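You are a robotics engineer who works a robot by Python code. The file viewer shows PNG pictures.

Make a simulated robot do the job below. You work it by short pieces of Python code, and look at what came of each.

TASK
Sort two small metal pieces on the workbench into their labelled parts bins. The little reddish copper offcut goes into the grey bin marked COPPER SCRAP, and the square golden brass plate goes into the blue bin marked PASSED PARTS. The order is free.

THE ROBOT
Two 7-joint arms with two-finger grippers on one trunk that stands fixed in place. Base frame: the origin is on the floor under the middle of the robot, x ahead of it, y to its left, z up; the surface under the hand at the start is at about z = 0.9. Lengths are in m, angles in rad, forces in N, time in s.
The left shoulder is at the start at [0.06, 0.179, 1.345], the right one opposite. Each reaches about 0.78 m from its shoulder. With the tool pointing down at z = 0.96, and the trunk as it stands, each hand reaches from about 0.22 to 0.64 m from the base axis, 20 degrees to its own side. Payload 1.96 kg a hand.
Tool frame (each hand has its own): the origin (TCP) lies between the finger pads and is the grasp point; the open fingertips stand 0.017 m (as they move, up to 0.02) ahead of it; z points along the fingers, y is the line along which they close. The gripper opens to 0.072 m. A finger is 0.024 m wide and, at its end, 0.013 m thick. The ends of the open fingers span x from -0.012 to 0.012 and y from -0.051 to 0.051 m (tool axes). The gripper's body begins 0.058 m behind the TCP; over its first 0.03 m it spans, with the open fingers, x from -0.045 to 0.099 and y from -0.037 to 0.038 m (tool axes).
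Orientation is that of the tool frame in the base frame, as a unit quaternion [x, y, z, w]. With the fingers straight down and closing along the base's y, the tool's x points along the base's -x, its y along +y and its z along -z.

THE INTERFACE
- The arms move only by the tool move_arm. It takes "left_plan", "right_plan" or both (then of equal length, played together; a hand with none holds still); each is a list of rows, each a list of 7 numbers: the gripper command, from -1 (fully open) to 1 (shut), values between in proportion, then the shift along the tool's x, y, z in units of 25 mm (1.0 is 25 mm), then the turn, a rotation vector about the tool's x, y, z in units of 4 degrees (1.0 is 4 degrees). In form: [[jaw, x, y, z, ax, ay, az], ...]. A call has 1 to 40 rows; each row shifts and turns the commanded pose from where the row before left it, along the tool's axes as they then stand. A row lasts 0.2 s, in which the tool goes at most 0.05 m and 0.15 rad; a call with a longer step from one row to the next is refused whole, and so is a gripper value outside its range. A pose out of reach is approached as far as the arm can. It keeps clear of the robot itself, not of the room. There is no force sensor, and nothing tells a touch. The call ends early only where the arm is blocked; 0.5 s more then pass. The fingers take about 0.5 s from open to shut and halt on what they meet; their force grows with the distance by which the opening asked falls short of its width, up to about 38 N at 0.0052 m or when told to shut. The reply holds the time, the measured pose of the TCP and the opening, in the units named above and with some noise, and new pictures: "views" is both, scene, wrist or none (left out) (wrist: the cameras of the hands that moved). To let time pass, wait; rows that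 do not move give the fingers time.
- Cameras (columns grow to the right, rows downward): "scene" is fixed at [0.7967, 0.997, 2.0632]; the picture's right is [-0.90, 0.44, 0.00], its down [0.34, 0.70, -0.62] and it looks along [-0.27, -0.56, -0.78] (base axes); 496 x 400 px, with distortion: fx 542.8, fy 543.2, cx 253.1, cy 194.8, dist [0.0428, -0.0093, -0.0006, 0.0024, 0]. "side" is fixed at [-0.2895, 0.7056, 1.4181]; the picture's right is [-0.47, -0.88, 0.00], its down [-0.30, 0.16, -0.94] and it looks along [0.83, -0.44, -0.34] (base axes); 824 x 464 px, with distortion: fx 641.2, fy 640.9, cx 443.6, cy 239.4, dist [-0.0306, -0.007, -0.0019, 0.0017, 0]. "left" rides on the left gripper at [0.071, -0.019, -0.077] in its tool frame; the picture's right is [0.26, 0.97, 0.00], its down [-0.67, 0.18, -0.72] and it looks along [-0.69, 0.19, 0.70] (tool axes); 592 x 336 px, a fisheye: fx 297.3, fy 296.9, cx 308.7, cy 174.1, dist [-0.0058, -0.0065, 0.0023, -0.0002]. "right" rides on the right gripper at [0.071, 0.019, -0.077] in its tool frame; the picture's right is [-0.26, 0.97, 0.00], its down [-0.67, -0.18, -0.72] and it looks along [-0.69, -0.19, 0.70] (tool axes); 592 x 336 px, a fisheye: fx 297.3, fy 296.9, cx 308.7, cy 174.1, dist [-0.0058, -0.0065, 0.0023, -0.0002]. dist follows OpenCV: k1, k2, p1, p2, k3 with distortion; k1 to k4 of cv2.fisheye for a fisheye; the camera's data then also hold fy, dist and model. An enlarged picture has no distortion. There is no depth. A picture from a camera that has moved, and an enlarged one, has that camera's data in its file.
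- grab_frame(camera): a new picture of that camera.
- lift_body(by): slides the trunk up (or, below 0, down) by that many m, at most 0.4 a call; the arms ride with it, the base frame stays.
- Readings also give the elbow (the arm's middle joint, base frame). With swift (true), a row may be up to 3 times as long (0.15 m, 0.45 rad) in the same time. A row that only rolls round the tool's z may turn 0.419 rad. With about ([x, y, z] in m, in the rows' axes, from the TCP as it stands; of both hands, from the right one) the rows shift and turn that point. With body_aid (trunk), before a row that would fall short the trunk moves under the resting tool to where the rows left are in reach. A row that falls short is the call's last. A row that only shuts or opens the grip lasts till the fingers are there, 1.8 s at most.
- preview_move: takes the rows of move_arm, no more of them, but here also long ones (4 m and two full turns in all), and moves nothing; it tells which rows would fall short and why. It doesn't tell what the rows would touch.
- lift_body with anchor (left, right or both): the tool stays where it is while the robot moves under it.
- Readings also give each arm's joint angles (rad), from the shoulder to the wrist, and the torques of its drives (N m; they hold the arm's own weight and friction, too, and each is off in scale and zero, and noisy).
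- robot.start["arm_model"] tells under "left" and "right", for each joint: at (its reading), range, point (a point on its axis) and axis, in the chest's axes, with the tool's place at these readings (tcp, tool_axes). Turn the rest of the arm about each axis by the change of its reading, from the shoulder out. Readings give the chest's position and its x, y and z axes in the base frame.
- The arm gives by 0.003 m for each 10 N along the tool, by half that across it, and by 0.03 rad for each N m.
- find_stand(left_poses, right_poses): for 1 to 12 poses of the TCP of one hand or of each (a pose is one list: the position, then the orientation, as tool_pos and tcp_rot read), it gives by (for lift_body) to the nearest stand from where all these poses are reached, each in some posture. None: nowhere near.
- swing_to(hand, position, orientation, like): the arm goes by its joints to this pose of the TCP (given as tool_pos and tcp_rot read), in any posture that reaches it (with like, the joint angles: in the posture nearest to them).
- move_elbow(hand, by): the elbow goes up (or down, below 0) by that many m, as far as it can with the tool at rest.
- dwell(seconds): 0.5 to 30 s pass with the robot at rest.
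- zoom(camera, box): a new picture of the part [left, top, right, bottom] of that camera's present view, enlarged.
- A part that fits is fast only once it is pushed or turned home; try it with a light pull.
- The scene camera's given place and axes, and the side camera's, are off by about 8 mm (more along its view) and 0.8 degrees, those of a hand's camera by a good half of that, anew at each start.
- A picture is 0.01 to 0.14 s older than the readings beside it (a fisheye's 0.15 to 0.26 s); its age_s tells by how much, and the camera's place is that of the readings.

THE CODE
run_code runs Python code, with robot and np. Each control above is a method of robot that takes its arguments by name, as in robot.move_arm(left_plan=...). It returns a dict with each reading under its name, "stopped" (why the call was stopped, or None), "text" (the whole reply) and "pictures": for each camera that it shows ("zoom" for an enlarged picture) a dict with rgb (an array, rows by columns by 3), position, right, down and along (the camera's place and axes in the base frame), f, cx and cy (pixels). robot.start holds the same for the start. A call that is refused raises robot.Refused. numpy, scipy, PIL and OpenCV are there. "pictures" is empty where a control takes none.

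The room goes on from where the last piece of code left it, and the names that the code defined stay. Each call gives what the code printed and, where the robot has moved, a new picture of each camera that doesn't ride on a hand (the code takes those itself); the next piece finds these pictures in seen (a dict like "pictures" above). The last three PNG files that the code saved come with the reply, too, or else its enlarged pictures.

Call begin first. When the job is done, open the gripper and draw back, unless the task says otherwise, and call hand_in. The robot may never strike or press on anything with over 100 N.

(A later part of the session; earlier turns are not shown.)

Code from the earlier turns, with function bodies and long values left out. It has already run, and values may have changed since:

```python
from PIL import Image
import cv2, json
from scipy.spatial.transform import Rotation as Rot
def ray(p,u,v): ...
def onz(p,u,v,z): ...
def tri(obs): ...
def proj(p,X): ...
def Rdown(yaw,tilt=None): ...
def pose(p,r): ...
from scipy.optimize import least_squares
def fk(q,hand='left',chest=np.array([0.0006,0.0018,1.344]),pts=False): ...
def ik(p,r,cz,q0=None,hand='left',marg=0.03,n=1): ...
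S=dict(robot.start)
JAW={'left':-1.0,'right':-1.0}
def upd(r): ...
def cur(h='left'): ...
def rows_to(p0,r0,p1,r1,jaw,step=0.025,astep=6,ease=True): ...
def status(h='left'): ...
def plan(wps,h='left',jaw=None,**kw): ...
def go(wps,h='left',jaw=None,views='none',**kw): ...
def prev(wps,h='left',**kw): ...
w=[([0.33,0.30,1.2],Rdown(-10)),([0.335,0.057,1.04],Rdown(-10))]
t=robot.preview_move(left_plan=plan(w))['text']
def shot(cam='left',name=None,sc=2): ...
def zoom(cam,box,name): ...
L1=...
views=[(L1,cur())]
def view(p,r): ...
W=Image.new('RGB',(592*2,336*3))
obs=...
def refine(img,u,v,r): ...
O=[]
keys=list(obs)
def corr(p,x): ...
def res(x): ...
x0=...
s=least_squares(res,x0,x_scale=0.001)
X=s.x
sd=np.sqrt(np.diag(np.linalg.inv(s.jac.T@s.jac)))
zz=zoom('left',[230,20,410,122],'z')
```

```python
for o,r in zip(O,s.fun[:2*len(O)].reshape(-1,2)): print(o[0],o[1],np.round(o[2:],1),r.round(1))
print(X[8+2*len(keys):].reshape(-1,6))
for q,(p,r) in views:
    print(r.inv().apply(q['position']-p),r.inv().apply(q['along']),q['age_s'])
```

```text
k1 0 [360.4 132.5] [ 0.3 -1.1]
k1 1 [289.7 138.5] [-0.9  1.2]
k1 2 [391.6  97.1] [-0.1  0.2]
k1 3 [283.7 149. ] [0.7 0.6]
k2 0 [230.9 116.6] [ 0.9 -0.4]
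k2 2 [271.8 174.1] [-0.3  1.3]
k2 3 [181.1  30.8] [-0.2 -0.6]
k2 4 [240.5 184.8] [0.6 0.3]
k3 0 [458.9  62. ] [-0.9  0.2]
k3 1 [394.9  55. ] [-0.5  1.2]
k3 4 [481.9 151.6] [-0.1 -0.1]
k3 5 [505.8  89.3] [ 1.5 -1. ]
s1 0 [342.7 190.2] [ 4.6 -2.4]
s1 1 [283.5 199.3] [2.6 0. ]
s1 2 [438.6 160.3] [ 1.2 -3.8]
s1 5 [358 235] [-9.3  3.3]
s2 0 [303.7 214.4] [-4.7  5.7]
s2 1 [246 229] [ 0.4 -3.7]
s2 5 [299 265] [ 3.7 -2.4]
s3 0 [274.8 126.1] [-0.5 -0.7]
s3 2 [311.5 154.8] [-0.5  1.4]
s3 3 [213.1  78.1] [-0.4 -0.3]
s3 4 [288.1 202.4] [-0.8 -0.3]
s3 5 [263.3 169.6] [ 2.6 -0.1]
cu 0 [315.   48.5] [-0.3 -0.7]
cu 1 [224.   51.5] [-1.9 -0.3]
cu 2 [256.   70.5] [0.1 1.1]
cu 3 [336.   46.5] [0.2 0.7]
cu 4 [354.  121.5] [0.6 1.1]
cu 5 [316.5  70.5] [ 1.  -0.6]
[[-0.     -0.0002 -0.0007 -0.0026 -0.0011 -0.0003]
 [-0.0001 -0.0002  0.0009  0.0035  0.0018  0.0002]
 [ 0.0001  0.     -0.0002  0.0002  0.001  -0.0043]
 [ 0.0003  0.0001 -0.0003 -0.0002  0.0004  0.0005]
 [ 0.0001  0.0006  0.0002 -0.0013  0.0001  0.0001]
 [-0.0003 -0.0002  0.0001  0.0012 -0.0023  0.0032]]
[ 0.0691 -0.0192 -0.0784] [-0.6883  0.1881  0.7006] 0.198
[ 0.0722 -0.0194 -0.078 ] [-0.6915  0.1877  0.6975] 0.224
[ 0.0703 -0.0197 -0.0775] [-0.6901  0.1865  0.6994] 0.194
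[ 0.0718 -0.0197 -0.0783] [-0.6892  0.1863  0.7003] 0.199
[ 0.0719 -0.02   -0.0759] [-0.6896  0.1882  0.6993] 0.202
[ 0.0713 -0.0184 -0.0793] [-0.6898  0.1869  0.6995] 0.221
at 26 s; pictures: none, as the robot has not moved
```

```python
O=[o for o in O if not(o[0] in('s1','s2') and o[1]==5)]
s=least_squares(res,x0,x_scale=0.001,loss='soft_l1');X=s.x;sd=np.sqrt(np.diag(np.linalg.inv(s.jac.T@s.jac)))
print(X[:8],sd[:8]);print({k:X[8+2*j:10+2*j] for j,k in enumerate(keys)});print(np.abs(s.fun[:2*len(O)]).max(),s.fun[:2*len(O)].std())
CX=X[:6].copy();ZT=X[6]
for c in (zz,corr(zz,CX)):
    T=np.array([onz(c,*q,ZT+0.008) for q in [(259,233),(350,259),(297,408),(216,388)]]);e=np.roll(T,-1,0)-T
    print(T.mean(0),np.linalg.norm(e,axis=1),np.degrees(np.arctan2(e[:,1],e[:,0])))
```

```text
[ 0.0024  0.0018 -0.005   0.0059 -0.0053 -0.0033  0.9028  0.0059] [0.0013 0.0028 0.0028 0.0053 0.0059 0.0064 0.004  0.0012]
{'k1': array([0.4204, 0.1125]), 'k2': array([ 0.4125, -0.0073]), 'k3': array([0.3342, 0.1843]), 's1': array([0.5021, 0.1095]), 's2': array([0.5517, 0.0678]), 's3': array([0.4206, 0.033 ]), 'cu': array([0.3398, 0.0618])}
10.909348090092749 1.593737156041868
[0.3422 0.0605 0.9108] [0.0149 0.0276 0.015  0.0276] [  79.4977  -10.5876 -100.5274  169.2481]
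[0.3412 0.0619 0.9108] [0.0154 0.0285 0.0155 0.0285] [  79.565   -10.7228 -100.374   169.1382]
at 26 s; pictures: none, as the robot has not moved
```

```python
CU=np.array([0.3405,0.0617]);RC=Rdown(-10.5)
def jw(gap): return float(np.clip(1-2*gap/0.072,-1,1))
def meanpose(n=4,h='left'):
    P=[];Q=[];T=[]
    for _ in range(n):
        upd(robot.grab_frame(camera=h));P.append(S[h+'_tool_pos']);Q.append(S[h+'_tcp_rot']);T.append(S[h+'_joint torques'])
    S[h+'_tool_pos']=np.mean(P,0);S[h+'_tcp_rot']=Rot.from_quat(Q).mean().as_quat();S[h+'_joint torques']=np.mean(T,0).round(2)
    return np.std(P,0)
print(meanpose())
go([([*CU,0.955],RC)],jaw=jw(0.04),step=0.01)
meanpose()
go([([*CU,0.936],RC)],step=0.008)
print(meanpose());status()
L2=shot();za=zoom('side',[570,305,670,380],'a')
```

```text
[0. 0. 0.]
left t 26.9 pos [0.34   0.0622 0.9547] yaw -10.8 z [ 0.0014 -0.0062 -1.    ] gap 0.04 stop None chest 1.3452
   q [-0.386, 1.025, 0.005, 2.058, 0.021, 0.056, 0.182] tau [0.21, -11.56, -0.43, -1.24, 0.02, 0.16, -0.1]
left t 28.4 pos [0.3405 0.0623 0.9363] yaw -10.2 z [ 0.0004  0.004  -1.    ] gap 0.04 stop None chest 1.3452
   q [-0.401, 1.096, -0.005, 2.007, 0.03, 0.037, 0.192] tau [0.05, -11.47, -0.52, -1.17, 0.03, 0.03, -0.12]
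[0. 0. 0.]
left t 28.4 pos [0.3405 0.0623 0.9363] yaw -10.2 z [ 0.0004  0.004  -1.    ] gap 0.04 stop None chest 1.3452
   q [-0.401, 1.096, -0.005, 2.007, 0.03, 0.037, 0.192] tau [  0.05 -11.47  -0.52  -1.17   0.03   0.03  -0.12]
at 28 s; pictures: scene, side, left.png, a.png
```

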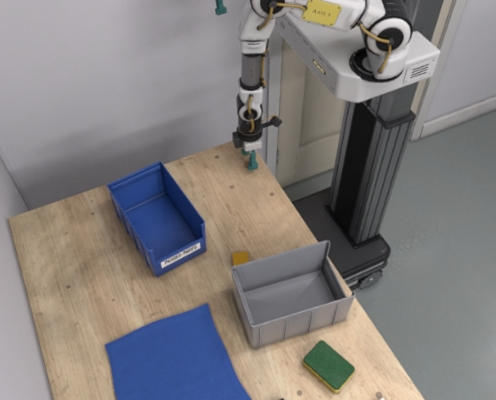

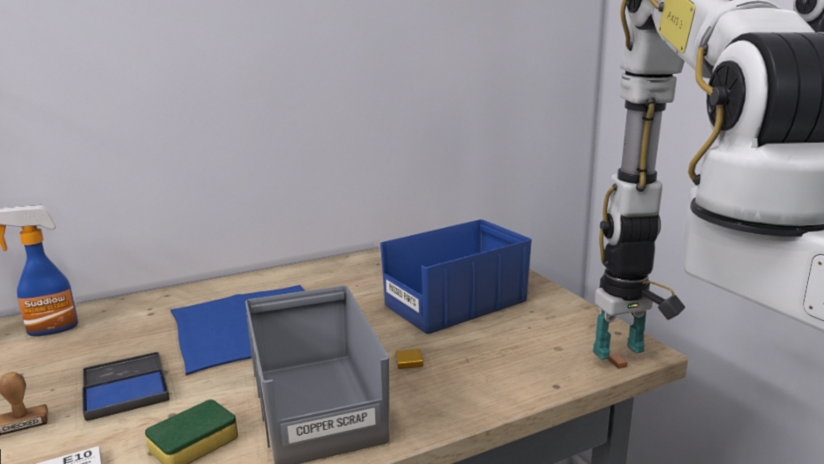

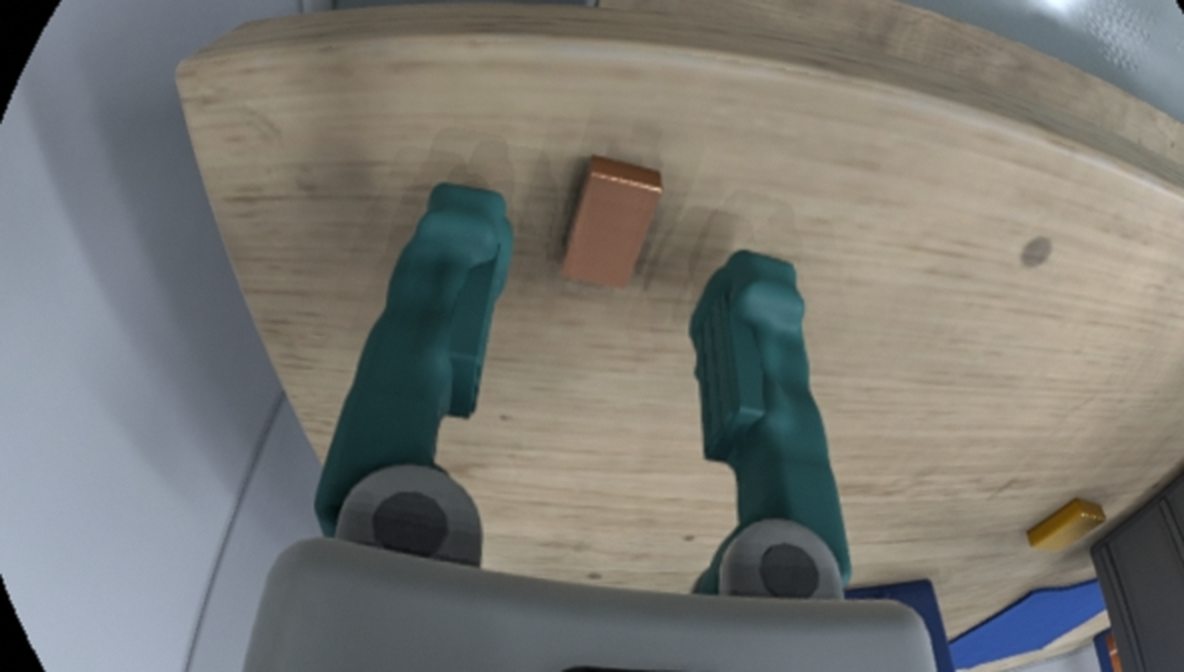

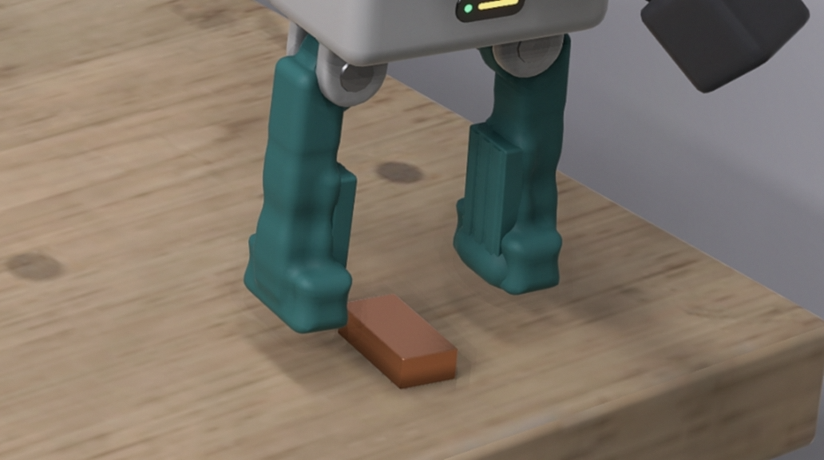

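```python
def step(dx=0,dy=0,dz=0,n=1,h='left',wait=1):
    rows=[[JAW[h],dx/0.025/n,dy/0.025/n,dz/0.025/n,0,0,0]]*n+[[JAW[h],0,0,0,0,0,0]]*wait
    return upd(robot.move_arm(**{h+'_plan':rows},views='none'))
def fz(h='left'):
    q=np.array(S[h+'_joint angles']);p,_=fk(q,h);J=np.array([(fk(q+1e-4*np.eye(7)[i],h)[0]-p)/1e-4 for i in range(7)])
    return J[:,2],p[2]+S['chest position'][2]-1.344
step(dz=0.004,n=2)
tau0=np.array(S['left_joint torques']);print(fz()[0])
for i in range(9):
    step(dz=0.0015)
    tau=np.array(S['left_joint torques']);print(i,S['left_tool_pos'],round(fz()[1],4),(tau-tau0).round(2),S['left_finger_gap'])
    if tau[1]-tau0[1]>0.8: break
L2=shot();za=zoom('side',[570,305,670,380],'a')
```

```text
[ 0.0003 -0.303  -0.0026 -0.0459 -0.     -0.0004  0.    ]
0 [0.3405, 0.0614, 0.9333] 0.9343 [-0.08  0.01 -0.09 -0.15  0.01  0.    0.03] 0.04
1 [0.3413, 0.0617, 0.9295] 0.932 [-0.02 -0.04 -0.01  0.49 -0.01 -0.04  0.02] 0.04
2 [0.3416, 0.0624, 0.9292] 0.9309 [ 0.01  0.01  0.07 -0.1   0.01  0.09  0.02] 0.04
3 [0.3415, 0.0613, 0.926] 0.929 [-0.03 -0.08 -0.09  0.    0.01  0.06  0.02] 0.04
4 [0.341, 0.0614, 0.9253] 0.9284 [ 0.01 -0.07  0.1   0.   -0.01 -0.06  0.01] 0.04
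5 [0.3412, 0.0611, 0.9235] 0.9266 [-0.03 -0.16  0.06  0.07 -0.01 -0.08  0.02] 0.04
6 [0.342, 0.0622, 0.9235] 0.9251 [-0.02 -0.11  0.01  0.55 -0.01 -0.05  0.01] 0.04
7 [0.3405, 0.0616, 0.9209] 0.9235 [-0.01 -0.23  0.05  0.06 -0.01 -0.08  0.01] 0.04
8 [0.3401, 0.0617, 0.9198] 0.9227 [ 0.   -0.12  0.06 -0.04  0.01 -0.02  0.01] 0.04
at 35 s; pictures: scene, side, left.png, a.png
```

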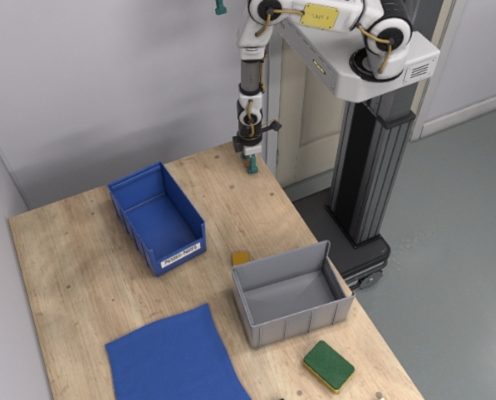

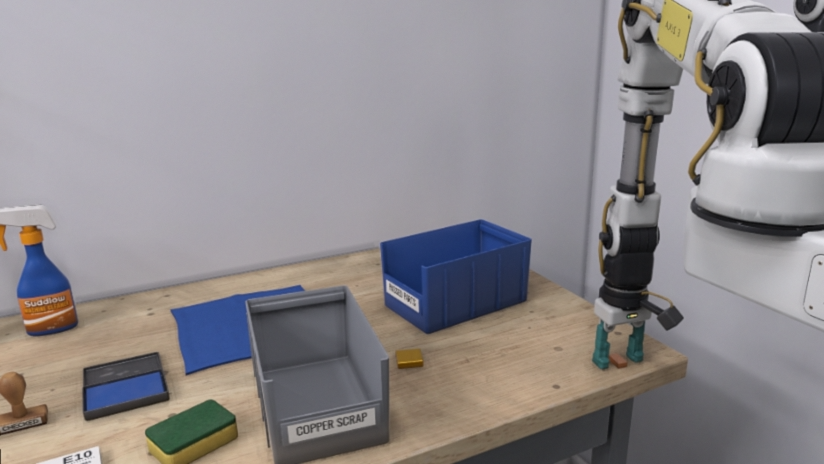

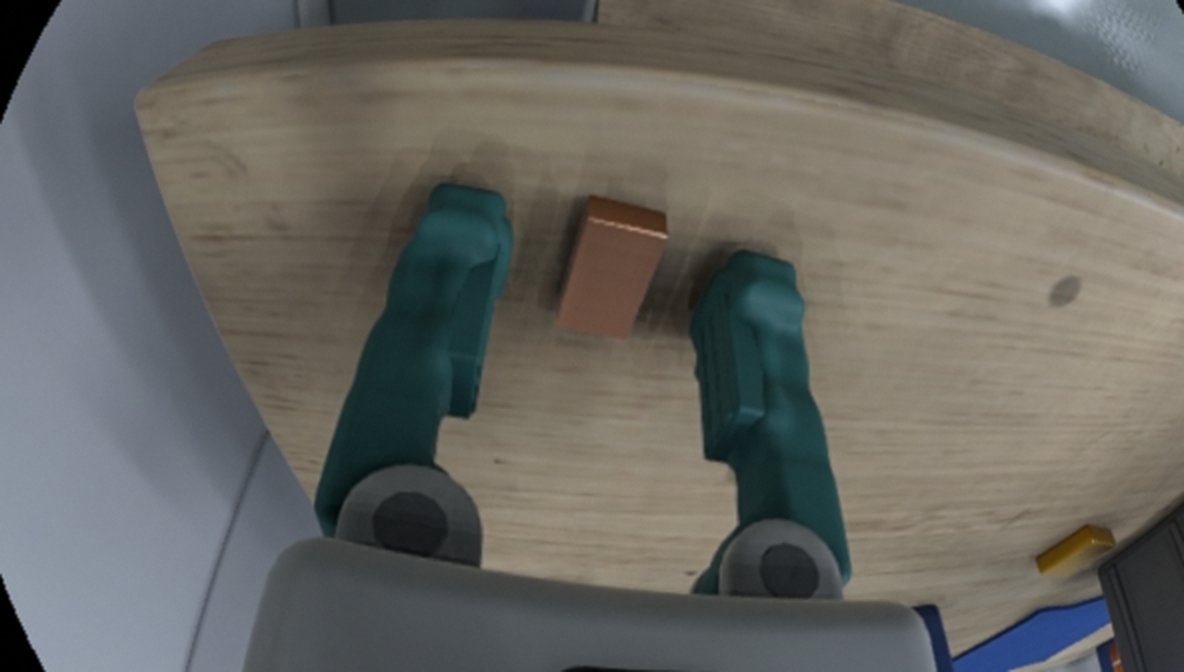

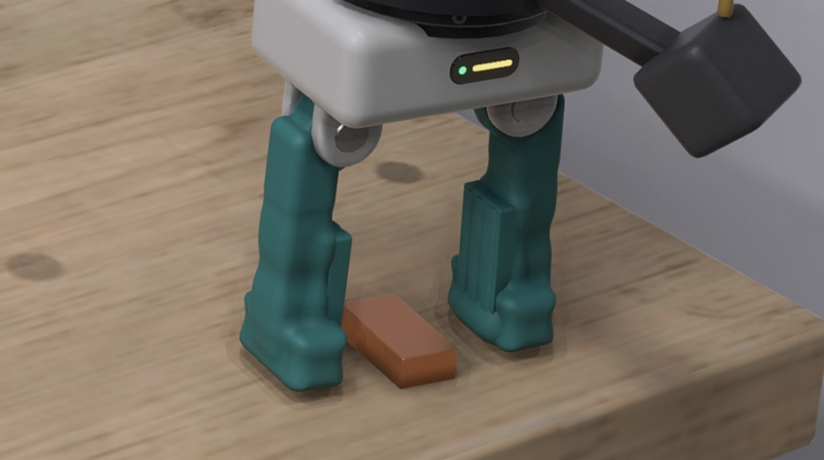

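```python
for i in range(4):
    step(dz=0.001)
    tau=np.array(S['left_joint torques']);print(i,S['left_tool_pos'],round(fz()[1],4),(tau-tau0).round(2),S['left_finger_gap'])
    if tau[1]-tau0[1]>0.35: break
za=zoom('side',[570,305,670,380],'a')
```

```text
0 [0.3401, 0.0616, 0.9193] 0.9221 [ 0.46  0.37  0.36  0.08 -0.03 -0.03 -0.01] 0.04
at 35 s; pictures: scene, side, a.png
```

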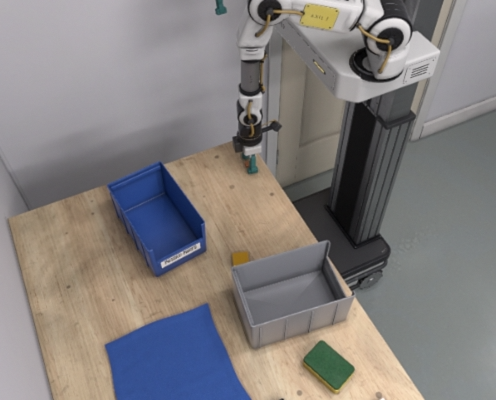

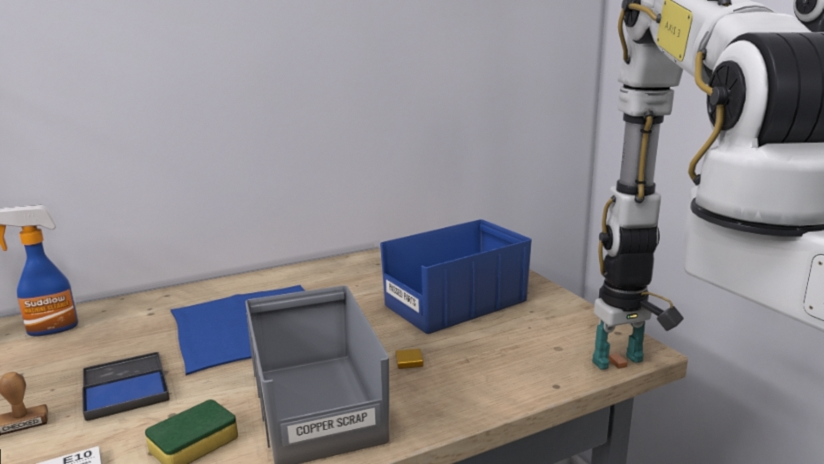

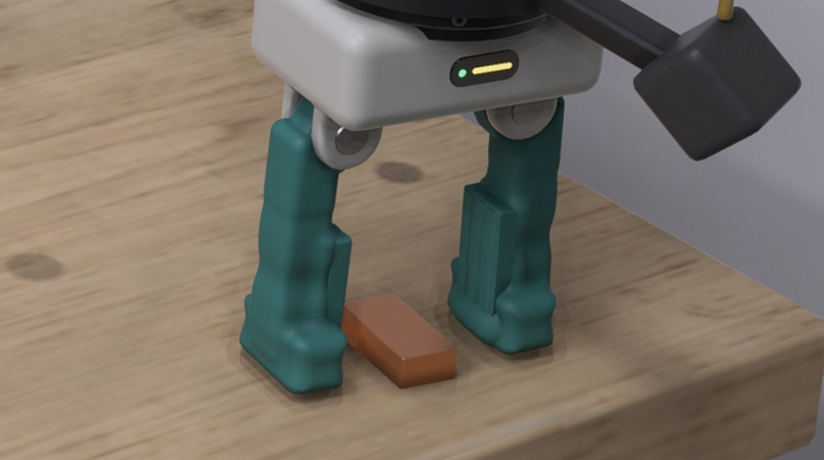

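```python
step(dz=-0.0016)
def grip(seq,h='left'):
    JAW[h]=seq[-1]
    r=upd(robot.move_arm(**{h+'_plan':[[float(j),0,0,0,0,0,0] for j in seq]},views='none'));status(h)
grip([jw(0.03),jw(0.022),jw(0.016),jw(0.01),1,1])
za=zoom('side',[570,305,670,380],'a')
step(dz=-0.03,n=5,wait=2);status()
zb=zoom('side',[570,290,670,380],'b');L3=shot()
```

```text
left t 37.8 pos [0.342  0.0619 0.9208] yaw -10.1 z [-0.0036  0.0043 -1.    ] gap 0.0161 stop None chest 1.3452
   q [-0.4, 1.155, -0.003, 1.958, 0.03, 0.031, 0.192] tau [0.1, -12.05, -0.56, -0.86, 0.03, 0.12, -0.1]
left t 39.3 pos [0.34   0.0619 0.9517] yaw -10.1 z [-0.0036  0.0043 -1.    ] gap 0.0161 stop None chest 1.3452
   q [-0.403, 1.044, -0.005, 2.04, 0.031, 0.061, 0.192] tau [0.15, -11.14, -0.58, -1.35, 0.04, 0.18, -0.11]
at 39 s; pictures: scene, side, a.png, b.png, left.png
```

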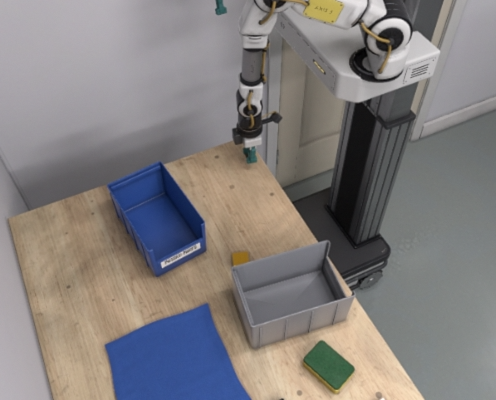

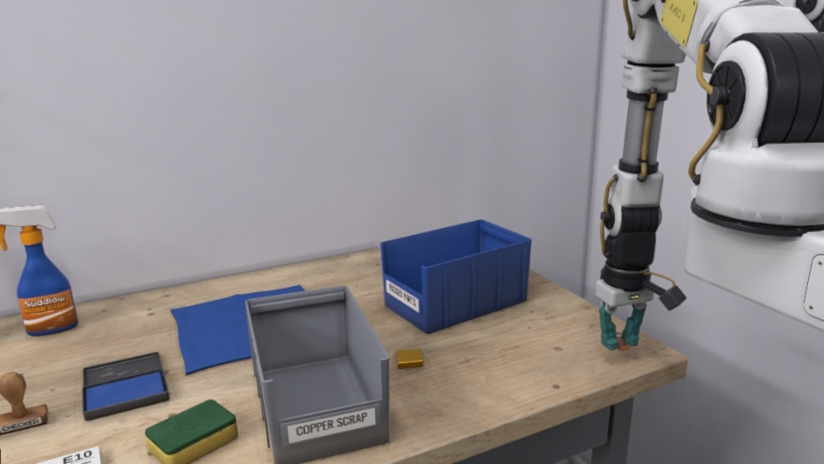

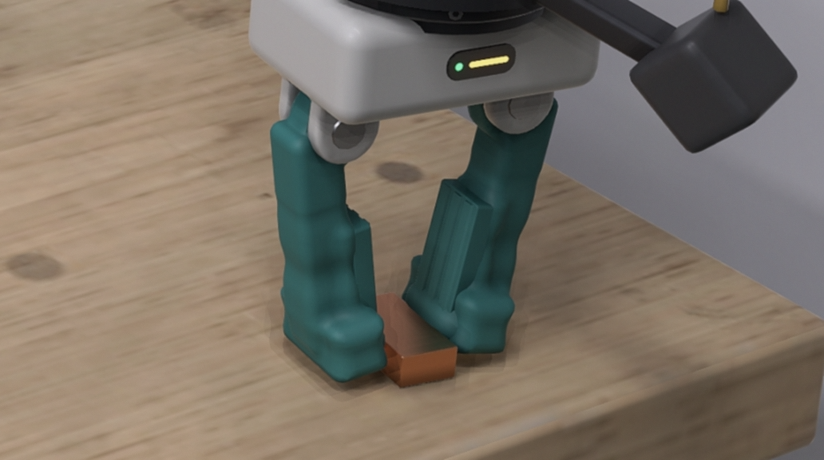

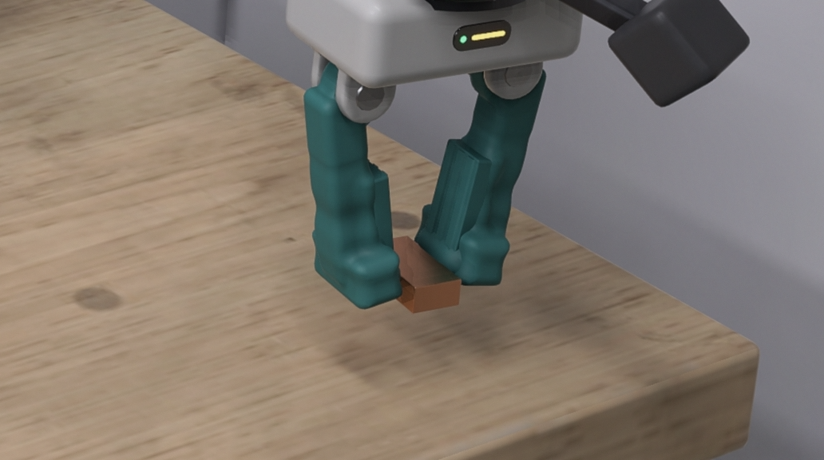

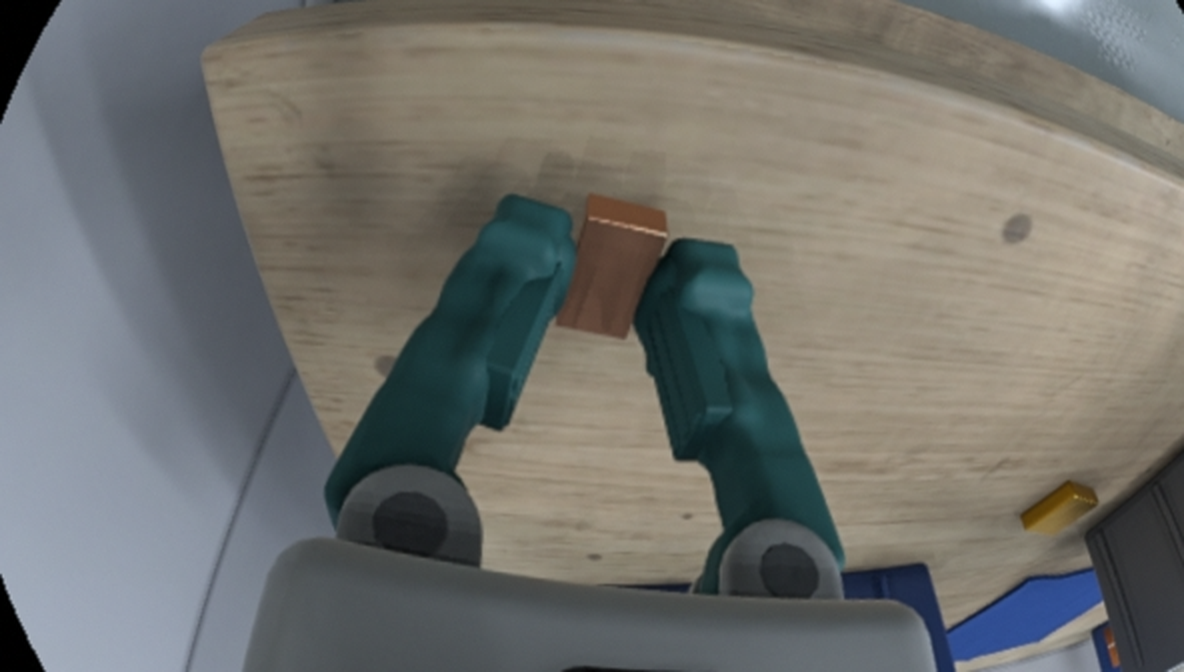

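```python
RG=Rdown(-9.5)
w=[([0.35,0.075,1.075],RC),([0.38,0.33,1.075],RG),([0.45,0.504,1.075],RG)]
prev(w+[([0.45,0.504,0.93],RG)],step=0.04)
for z in (1.075,1.0,0.93):
  for cz in (1.345,1.3,1.4):
    e,q=ik(np.array([0.45,0.504,z]),RG,cz,np.array(S['left_joint angles']),marg=0.01);print(z,cz,round(e,4),q.round(2))
```

```text
every row is in reach
1.075 1.345 0.0 [ 0.68  1.06 -0.01  1.24  0.02  0.84 -0.87]
1.075 1.3 0.0 [ 0.59  0.96 -0.17  1.28  0.17  0.91 -0.96]
1.075 1.4 0.0 [ 0.64  1.21 -0.08  1.16  0.11  0.77 -0.92]
1.0 1.345 0.0 [ 0.7   1.27  0.01  1.11 -0.02  0.76 -0.85]
1.0 1.3 0.0 [ 0.69  1.14 -0.    1.2   0.    0.8  -0.86]
1.0 1.4 0.0 [ 0.68  1.46 -0.02  0.95  0.03  0.74 -0.87]
0.93 1.345 0.0 [ 0.7   1.52  0.02  0.89 -0.03  0.74 -0.85]
0.93 1.3 0.0 [ 0.67  1.35 -0.05  1.05  0.07  0.74 -0.89]
0.93 1.4 0.0 [ 0.69  1.8  -0.    0.52  0.    0.82 -0.86]
at 39 s; pictures: scene, side
```

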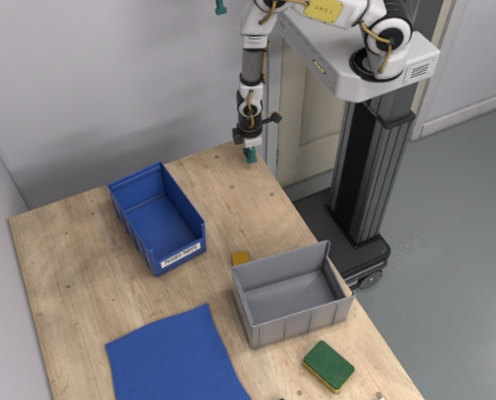

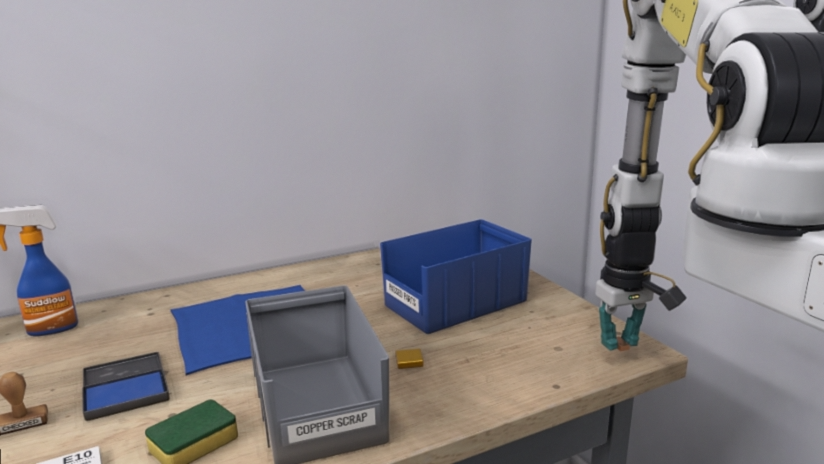

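```python
go(w[:1],step=0.02)
go(w[1:2],step=0.025); upd(robot.dwell(seconds=0.5)); L4=shot(name='l4')
go(w[2:],step=0.02); upd(robot.dwell(seconds=0.5)); L5=shot()
```

```text
left t 41.7 pos [0.3505 0.0741 1.0725] yaw -10.7 z [-0.0016  0.0042 -1.    ] gap 0.0161 stop None chest 1.3452
   q [-0.351, 0.593, -0.009, 2.239, 0.009, 0.311, 0.15] tau [0.11, -9.77, -0.7, -3.11, 0.05, 0.19, -0.08]
left t 45.5 pos [0.3817 0.3296 1.0741] yaw -9.8 z [ 0.0036 -0.0043 -1.    ] gap 0.0161 stop None chest 1.3434
   q [0.506, 0.668, 0.065, 2.056, -0.087, 0.417, -0.545] tau [0.51, -11.85, 0.0, -3.27, 0.08, 0.09, -0.14]
left t 49.1 pos [0.4471 0.5065 1.0742] yaw -9.2 z [-0.0002 -0.002  -1.    ] gap 0.0 stop None chest 1.3447
   q [0.754, 1.047, 0.08, 1.265, -0.089, 0.831, -0.817] tau [0.54, -14.98, -0.32, -5.4, 0.03, 0.03, -0.14]
at 50 s; pictures: scene, side, l4.png, left.png
```

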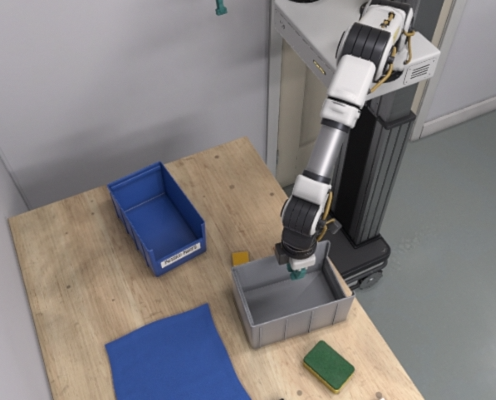

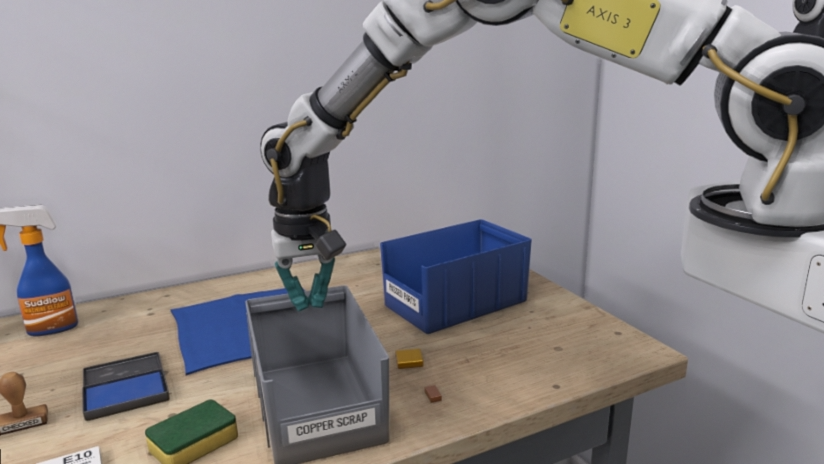

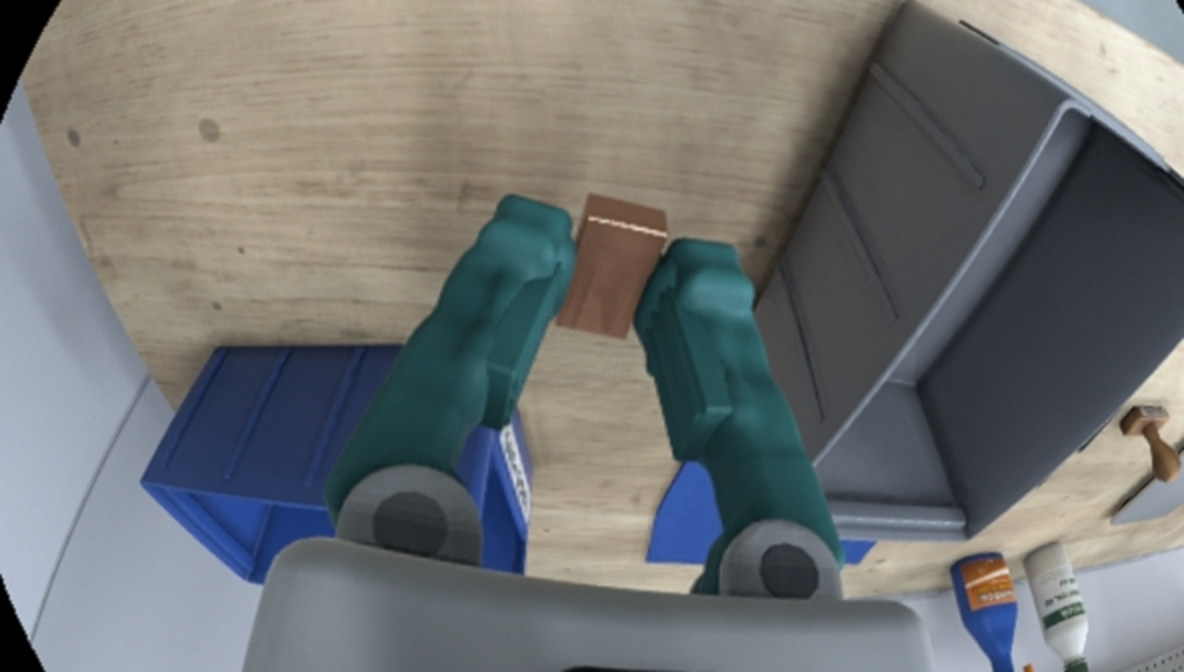

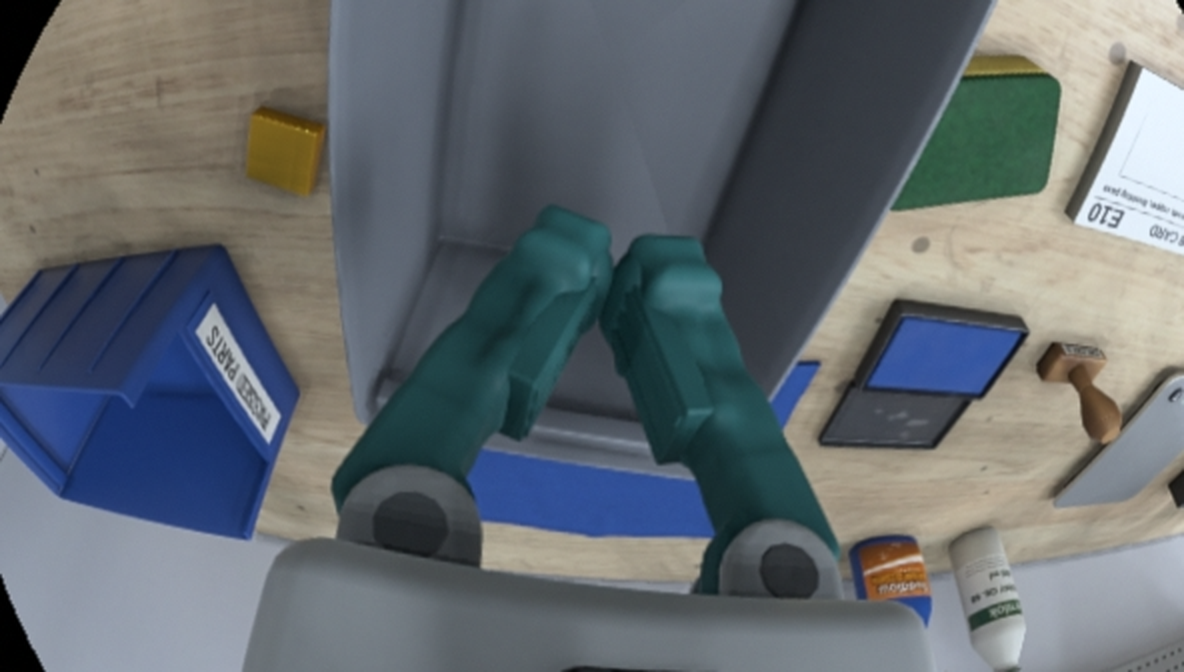

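```python
za=zoom('side',[380,335,480,415],'a')
zb=zoom('side',[408,375,458,412],'b')
zc=zoom('scene',[210,215,310,295],'c')
print(onz(seen['side'],433,392,0.908))
```

```text
[0.4085 0.3492 0.908 ]
at 50 s; pictures: a.png, b.png, c.png
```

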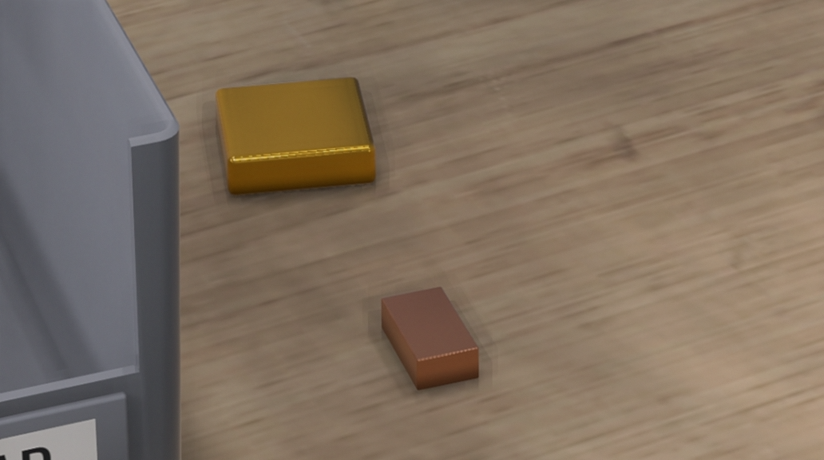

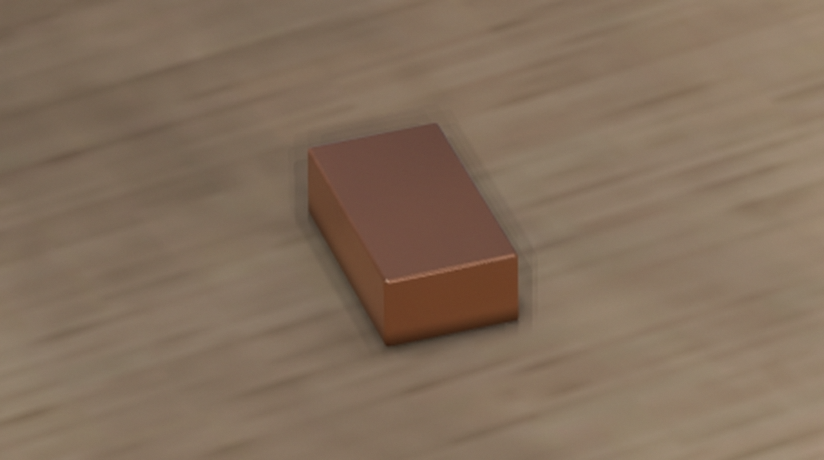

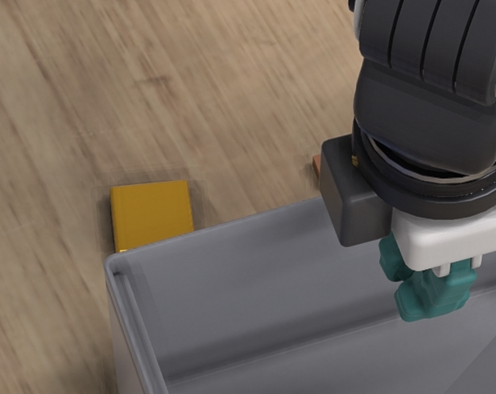

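```python
T=np.array([onz(zb,*q,0.910) for q in [(308,151),(437,124),(517,254),(387,281)]]);e=np.roll(T,-1,0)-T
print(T.mean(0),np.linalg.norm(e,axis=1),np.degrees(np.arctan2(e[:,1],e[:,0])))
c=corr(L5,CX)
for nm,q in (('rimR',(331,10)),('rimR',(336,250)),('backR',(362,423)),('rimL',(992,10)),('rimL',(880,230)),('rimL',(775,395))): print(nm,onz(c,q[0]/2,q[1]/2,1.023))
go([([0.395,0.35,1.075],Rdown(-14)),([0.395,0.35,0.975],Rdown(-14))],jaw=jw(0.04),step=0.025); upd(robot.dwell(seconds=0.5))
L6=shot(); zz=zoom('left',[230,20,410,122],'z')
```

```text
[0.4075 0.3497 0.91  ] [0.016  0.0285 0.0156 0.0283] [-97.2486 171.2083  82.0137  -8.1255]
rimR [0.4023 0.4363 1.023 ]
rimR [0.4745 0.4266 1.023 ]
backR [0.5605 0.4166 1.023 ]
rimL [0.3808 0.5923 1.023 ]
rimL [0.451  0.5835 1.023 ]
rimL [0.5244 0.5724 1.023 ]
left t 53.4 pos [0.3943 0.3494 0.9768] yaw -13.8 z [-0.0007 -0.006  -1.    ] gap 0.0402 stop None chest 1.3438
   q [0.517, 1.031, 0.047, 1.808, -0.127, 0.307, -0.611] tau [-0.3, -12.83, -0.43, -2.78, 0.05, 0.03, -0.07]
at 54 s; pictures: scene, side, left.png, z.png
```

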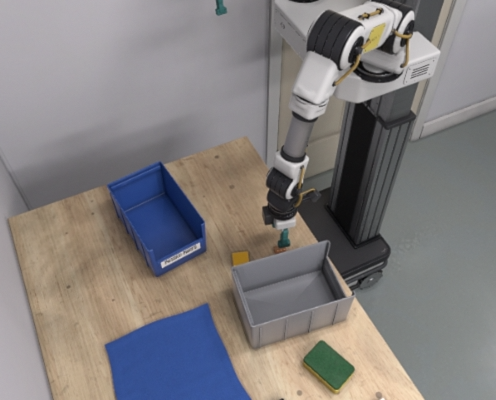

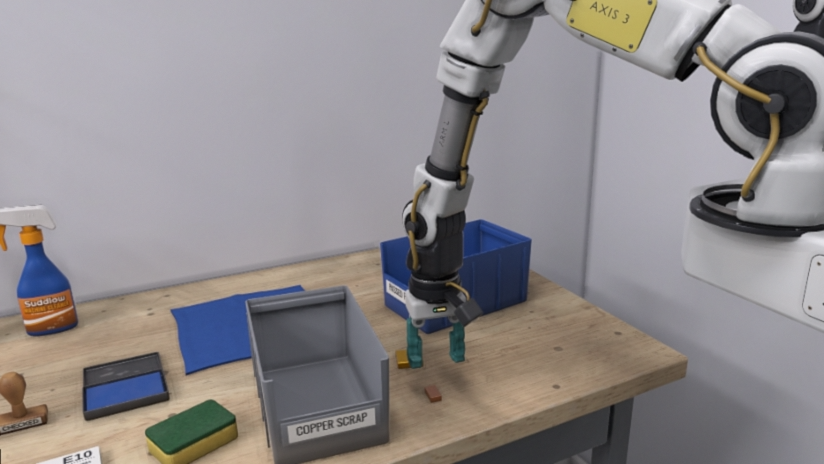

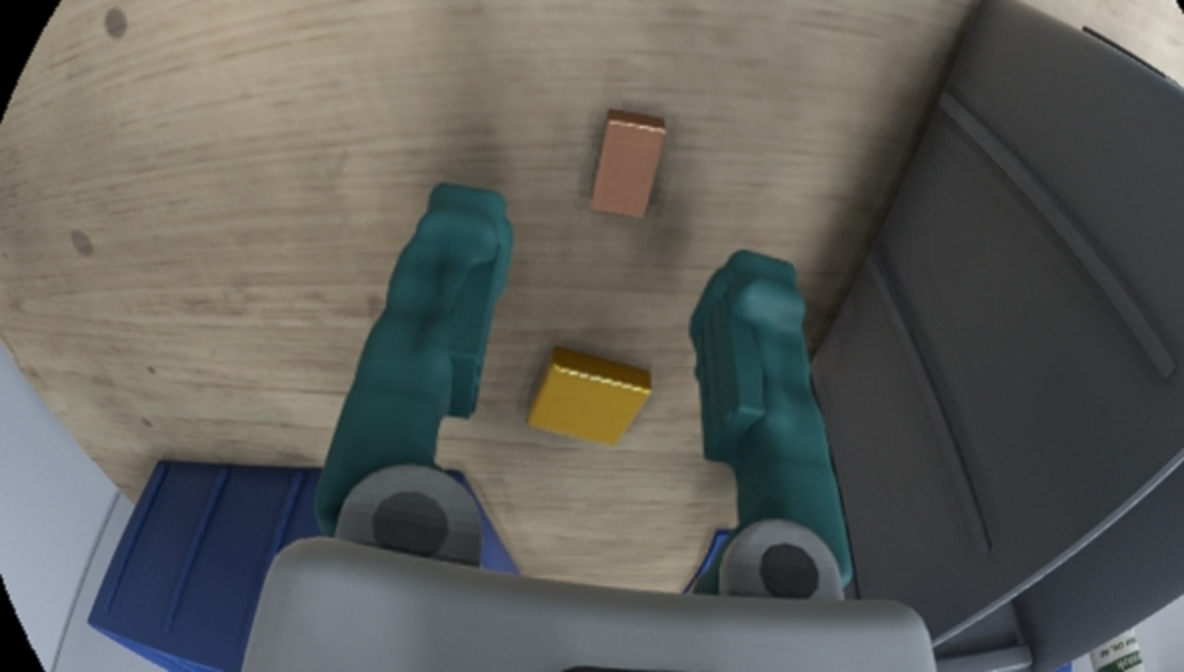

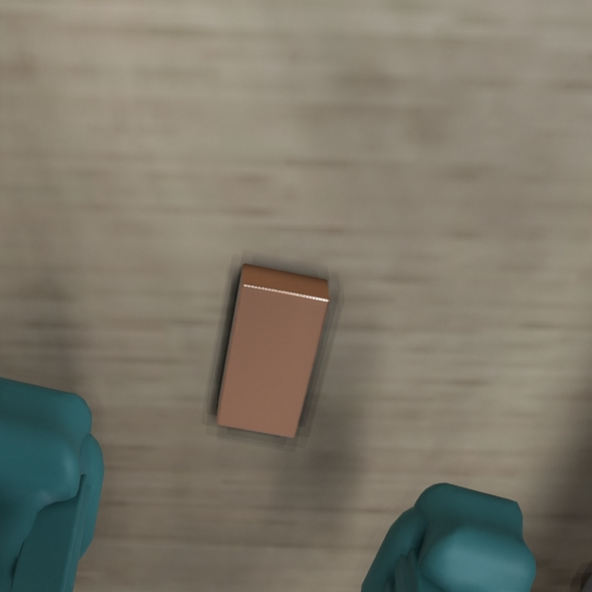

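```python
def quad(c,pts,z):
    T=np.array([onz(c,*q,z) for q in pts]);e=np.roll(T,-1,0)-T
    print(T.mean(0),np.linalg.norm(e,axis=1),np.degrees(np.arctan2(e[:,1],e[:,0])));return T.mean(0)
m=quad(corr(zz,CX),[(243,285),(329,300),(295,437),(218,425)],0.9088)
mb=quad(corr(L6,CX),[(275,182),(325,194),(307.5,222),(263.5,212)],0.912)
CU=m[:2];RC=Rdown(-8.3)
go([([*CU,0.95],RC)],step=0.01)
go([([*CU,0.926],RC)],step=0.008)
L7=shot();za=zoom('side',[385,335,485,410],'a')
```

```text
[0.4001 0.3532 0.9088] [0.0157 0.0291 0.0159 0.0291] [ 81.4791  -9.0304 -98.5733 170.6364]
[0.5011 0.34   0.912 ] [0.039  0.0389 0.0384 0.0383] [  72.0375  -18.7962 -108.7594  162.0194]
left t 55.6 pos [0.4005 0.3522 0.9483] yaw -8.6 z [-0.0058  0.0024 -1.    ] gap 0.0402 stop None chest 1.3438
   q [0.494, 1.133, 0.026, 1.719, -0.091, 0.293, -0.546] tau [0.31, -13.68, -0.47, -2.46, 0.02, 0.07, -0.11]
left t 57.1 pos [0.3999 0.3545 0.9273] yaw -8.1 z [ 0.0064  0.0056 -1.    ] gap 0.0402 stop None chest 1.3438
   q [0.496, 1.203, 0.023, 1.674, -0.091, 0.258, -0.543] tau [-0.44, -12.94, -0.49, -2.29, 0.07, 0.05, -0.07]
at 57 s; pictures: scene, side, left.png, a.png
```

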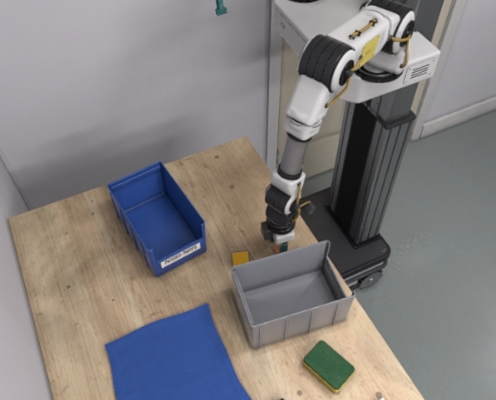

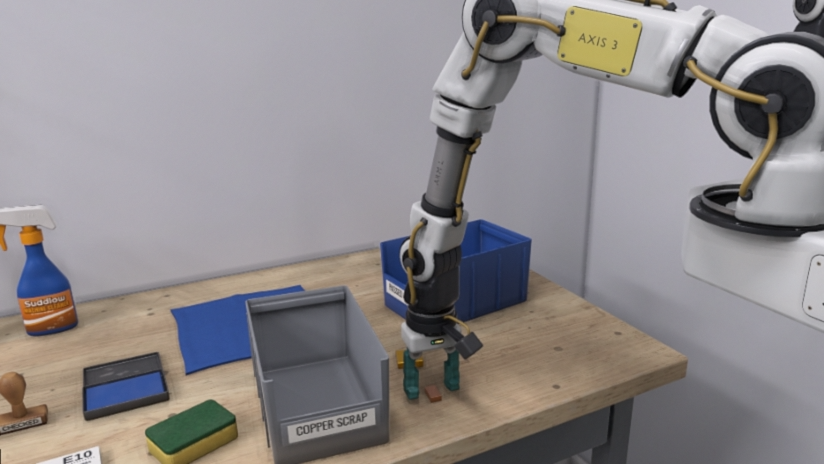

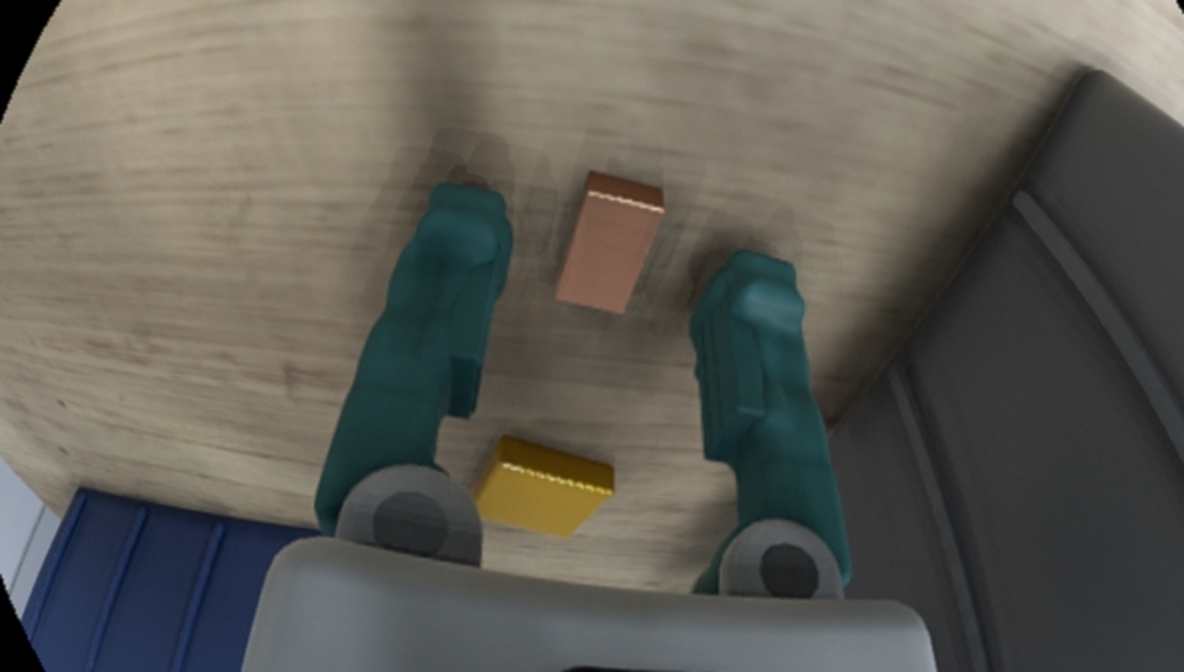

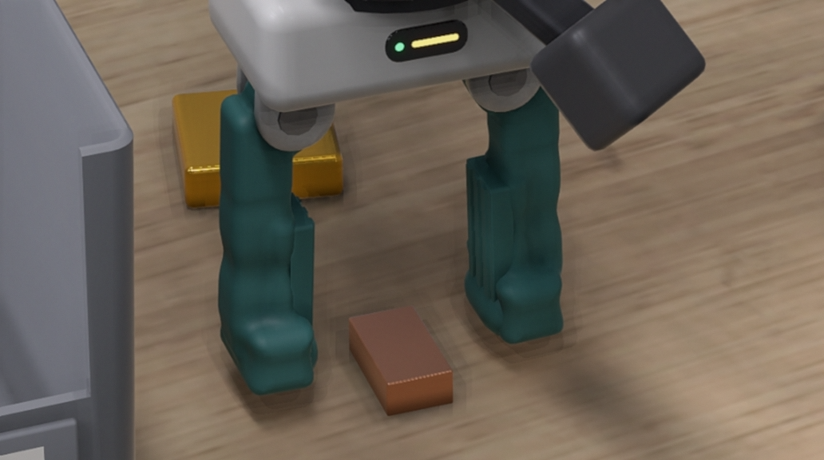

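```python
grip([jw(0.03),jw(0.023),jw(0.023)])
step(dz=0.003,n=2)
tau0=np.array(S['left_joint torques']);print(S['left_tool_pos'],fz()[0])
for i in range(9):
    step(dz=0.001)
    tau=np.array(S['left_joint torques']);print(i,S['left_tool_pos'],round(fz()[1],4),(tau-tau0).round(2),S['left_finger_gap'])
    if tau[1]-tau0[1]>0.45: break
L7=shot();za=zoom('side',[405,365,465,410],'a')
```

```text
left t 58.5 pos [0.4011 0.3528 0.9266] yaw -8.1 z [ 0.0044  0.0057 -1.    ] gap 0.0229 stop None chest 1.3438
   q [0.496, 1.204, 0.023, 1.672, -0.091, 0.26, -0.543] tau [0.08, -13.41, -0.3, -2.48, 0.04, 0.08, -0.12]
[0.3996, 0.354, 0.9244] [ 0.0002 -0.3825  0.0071 -0.1177 -0.0001 -0.0019  0.    ]
0 [0.401, 0.3536, 0.9239] 0.9245 [-0.47 -0.22 -0.11  0.2   0.06  0.02  0.03] 0.0229
1 [0.4003, 0.3538, 0.9222] 0.9233 [-0.25 -0.02 -0.18  0.01  0.02 -0.05  0.01] 0.0229
2 [0.4006, 0.3551, 0.9209] 0.9225 [ 0.05 -0.05  0.09 -0.01  0.03  0.06 -0.02] 0.0229
3 [0.4, 0.3534, 0.9201] 0.9216 [-0.62  0.03 -0.11 -0.04  0.05  0.05  0.07] 0.0229
4 [0.3996, 0.3534, 0.9201] 0.9214 [-0.26 -0.44 -0.1   0.33  0.05  0.06  0.02] 0.0229
5 [0.3996, 0.3534, 0.9197] 0.9211 [ 0.1   0.47 -0.06  0.81  0.02  0.26 -0.01] 0.0229
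at 62 s; pictures: scene, side, left.png, a.png
```

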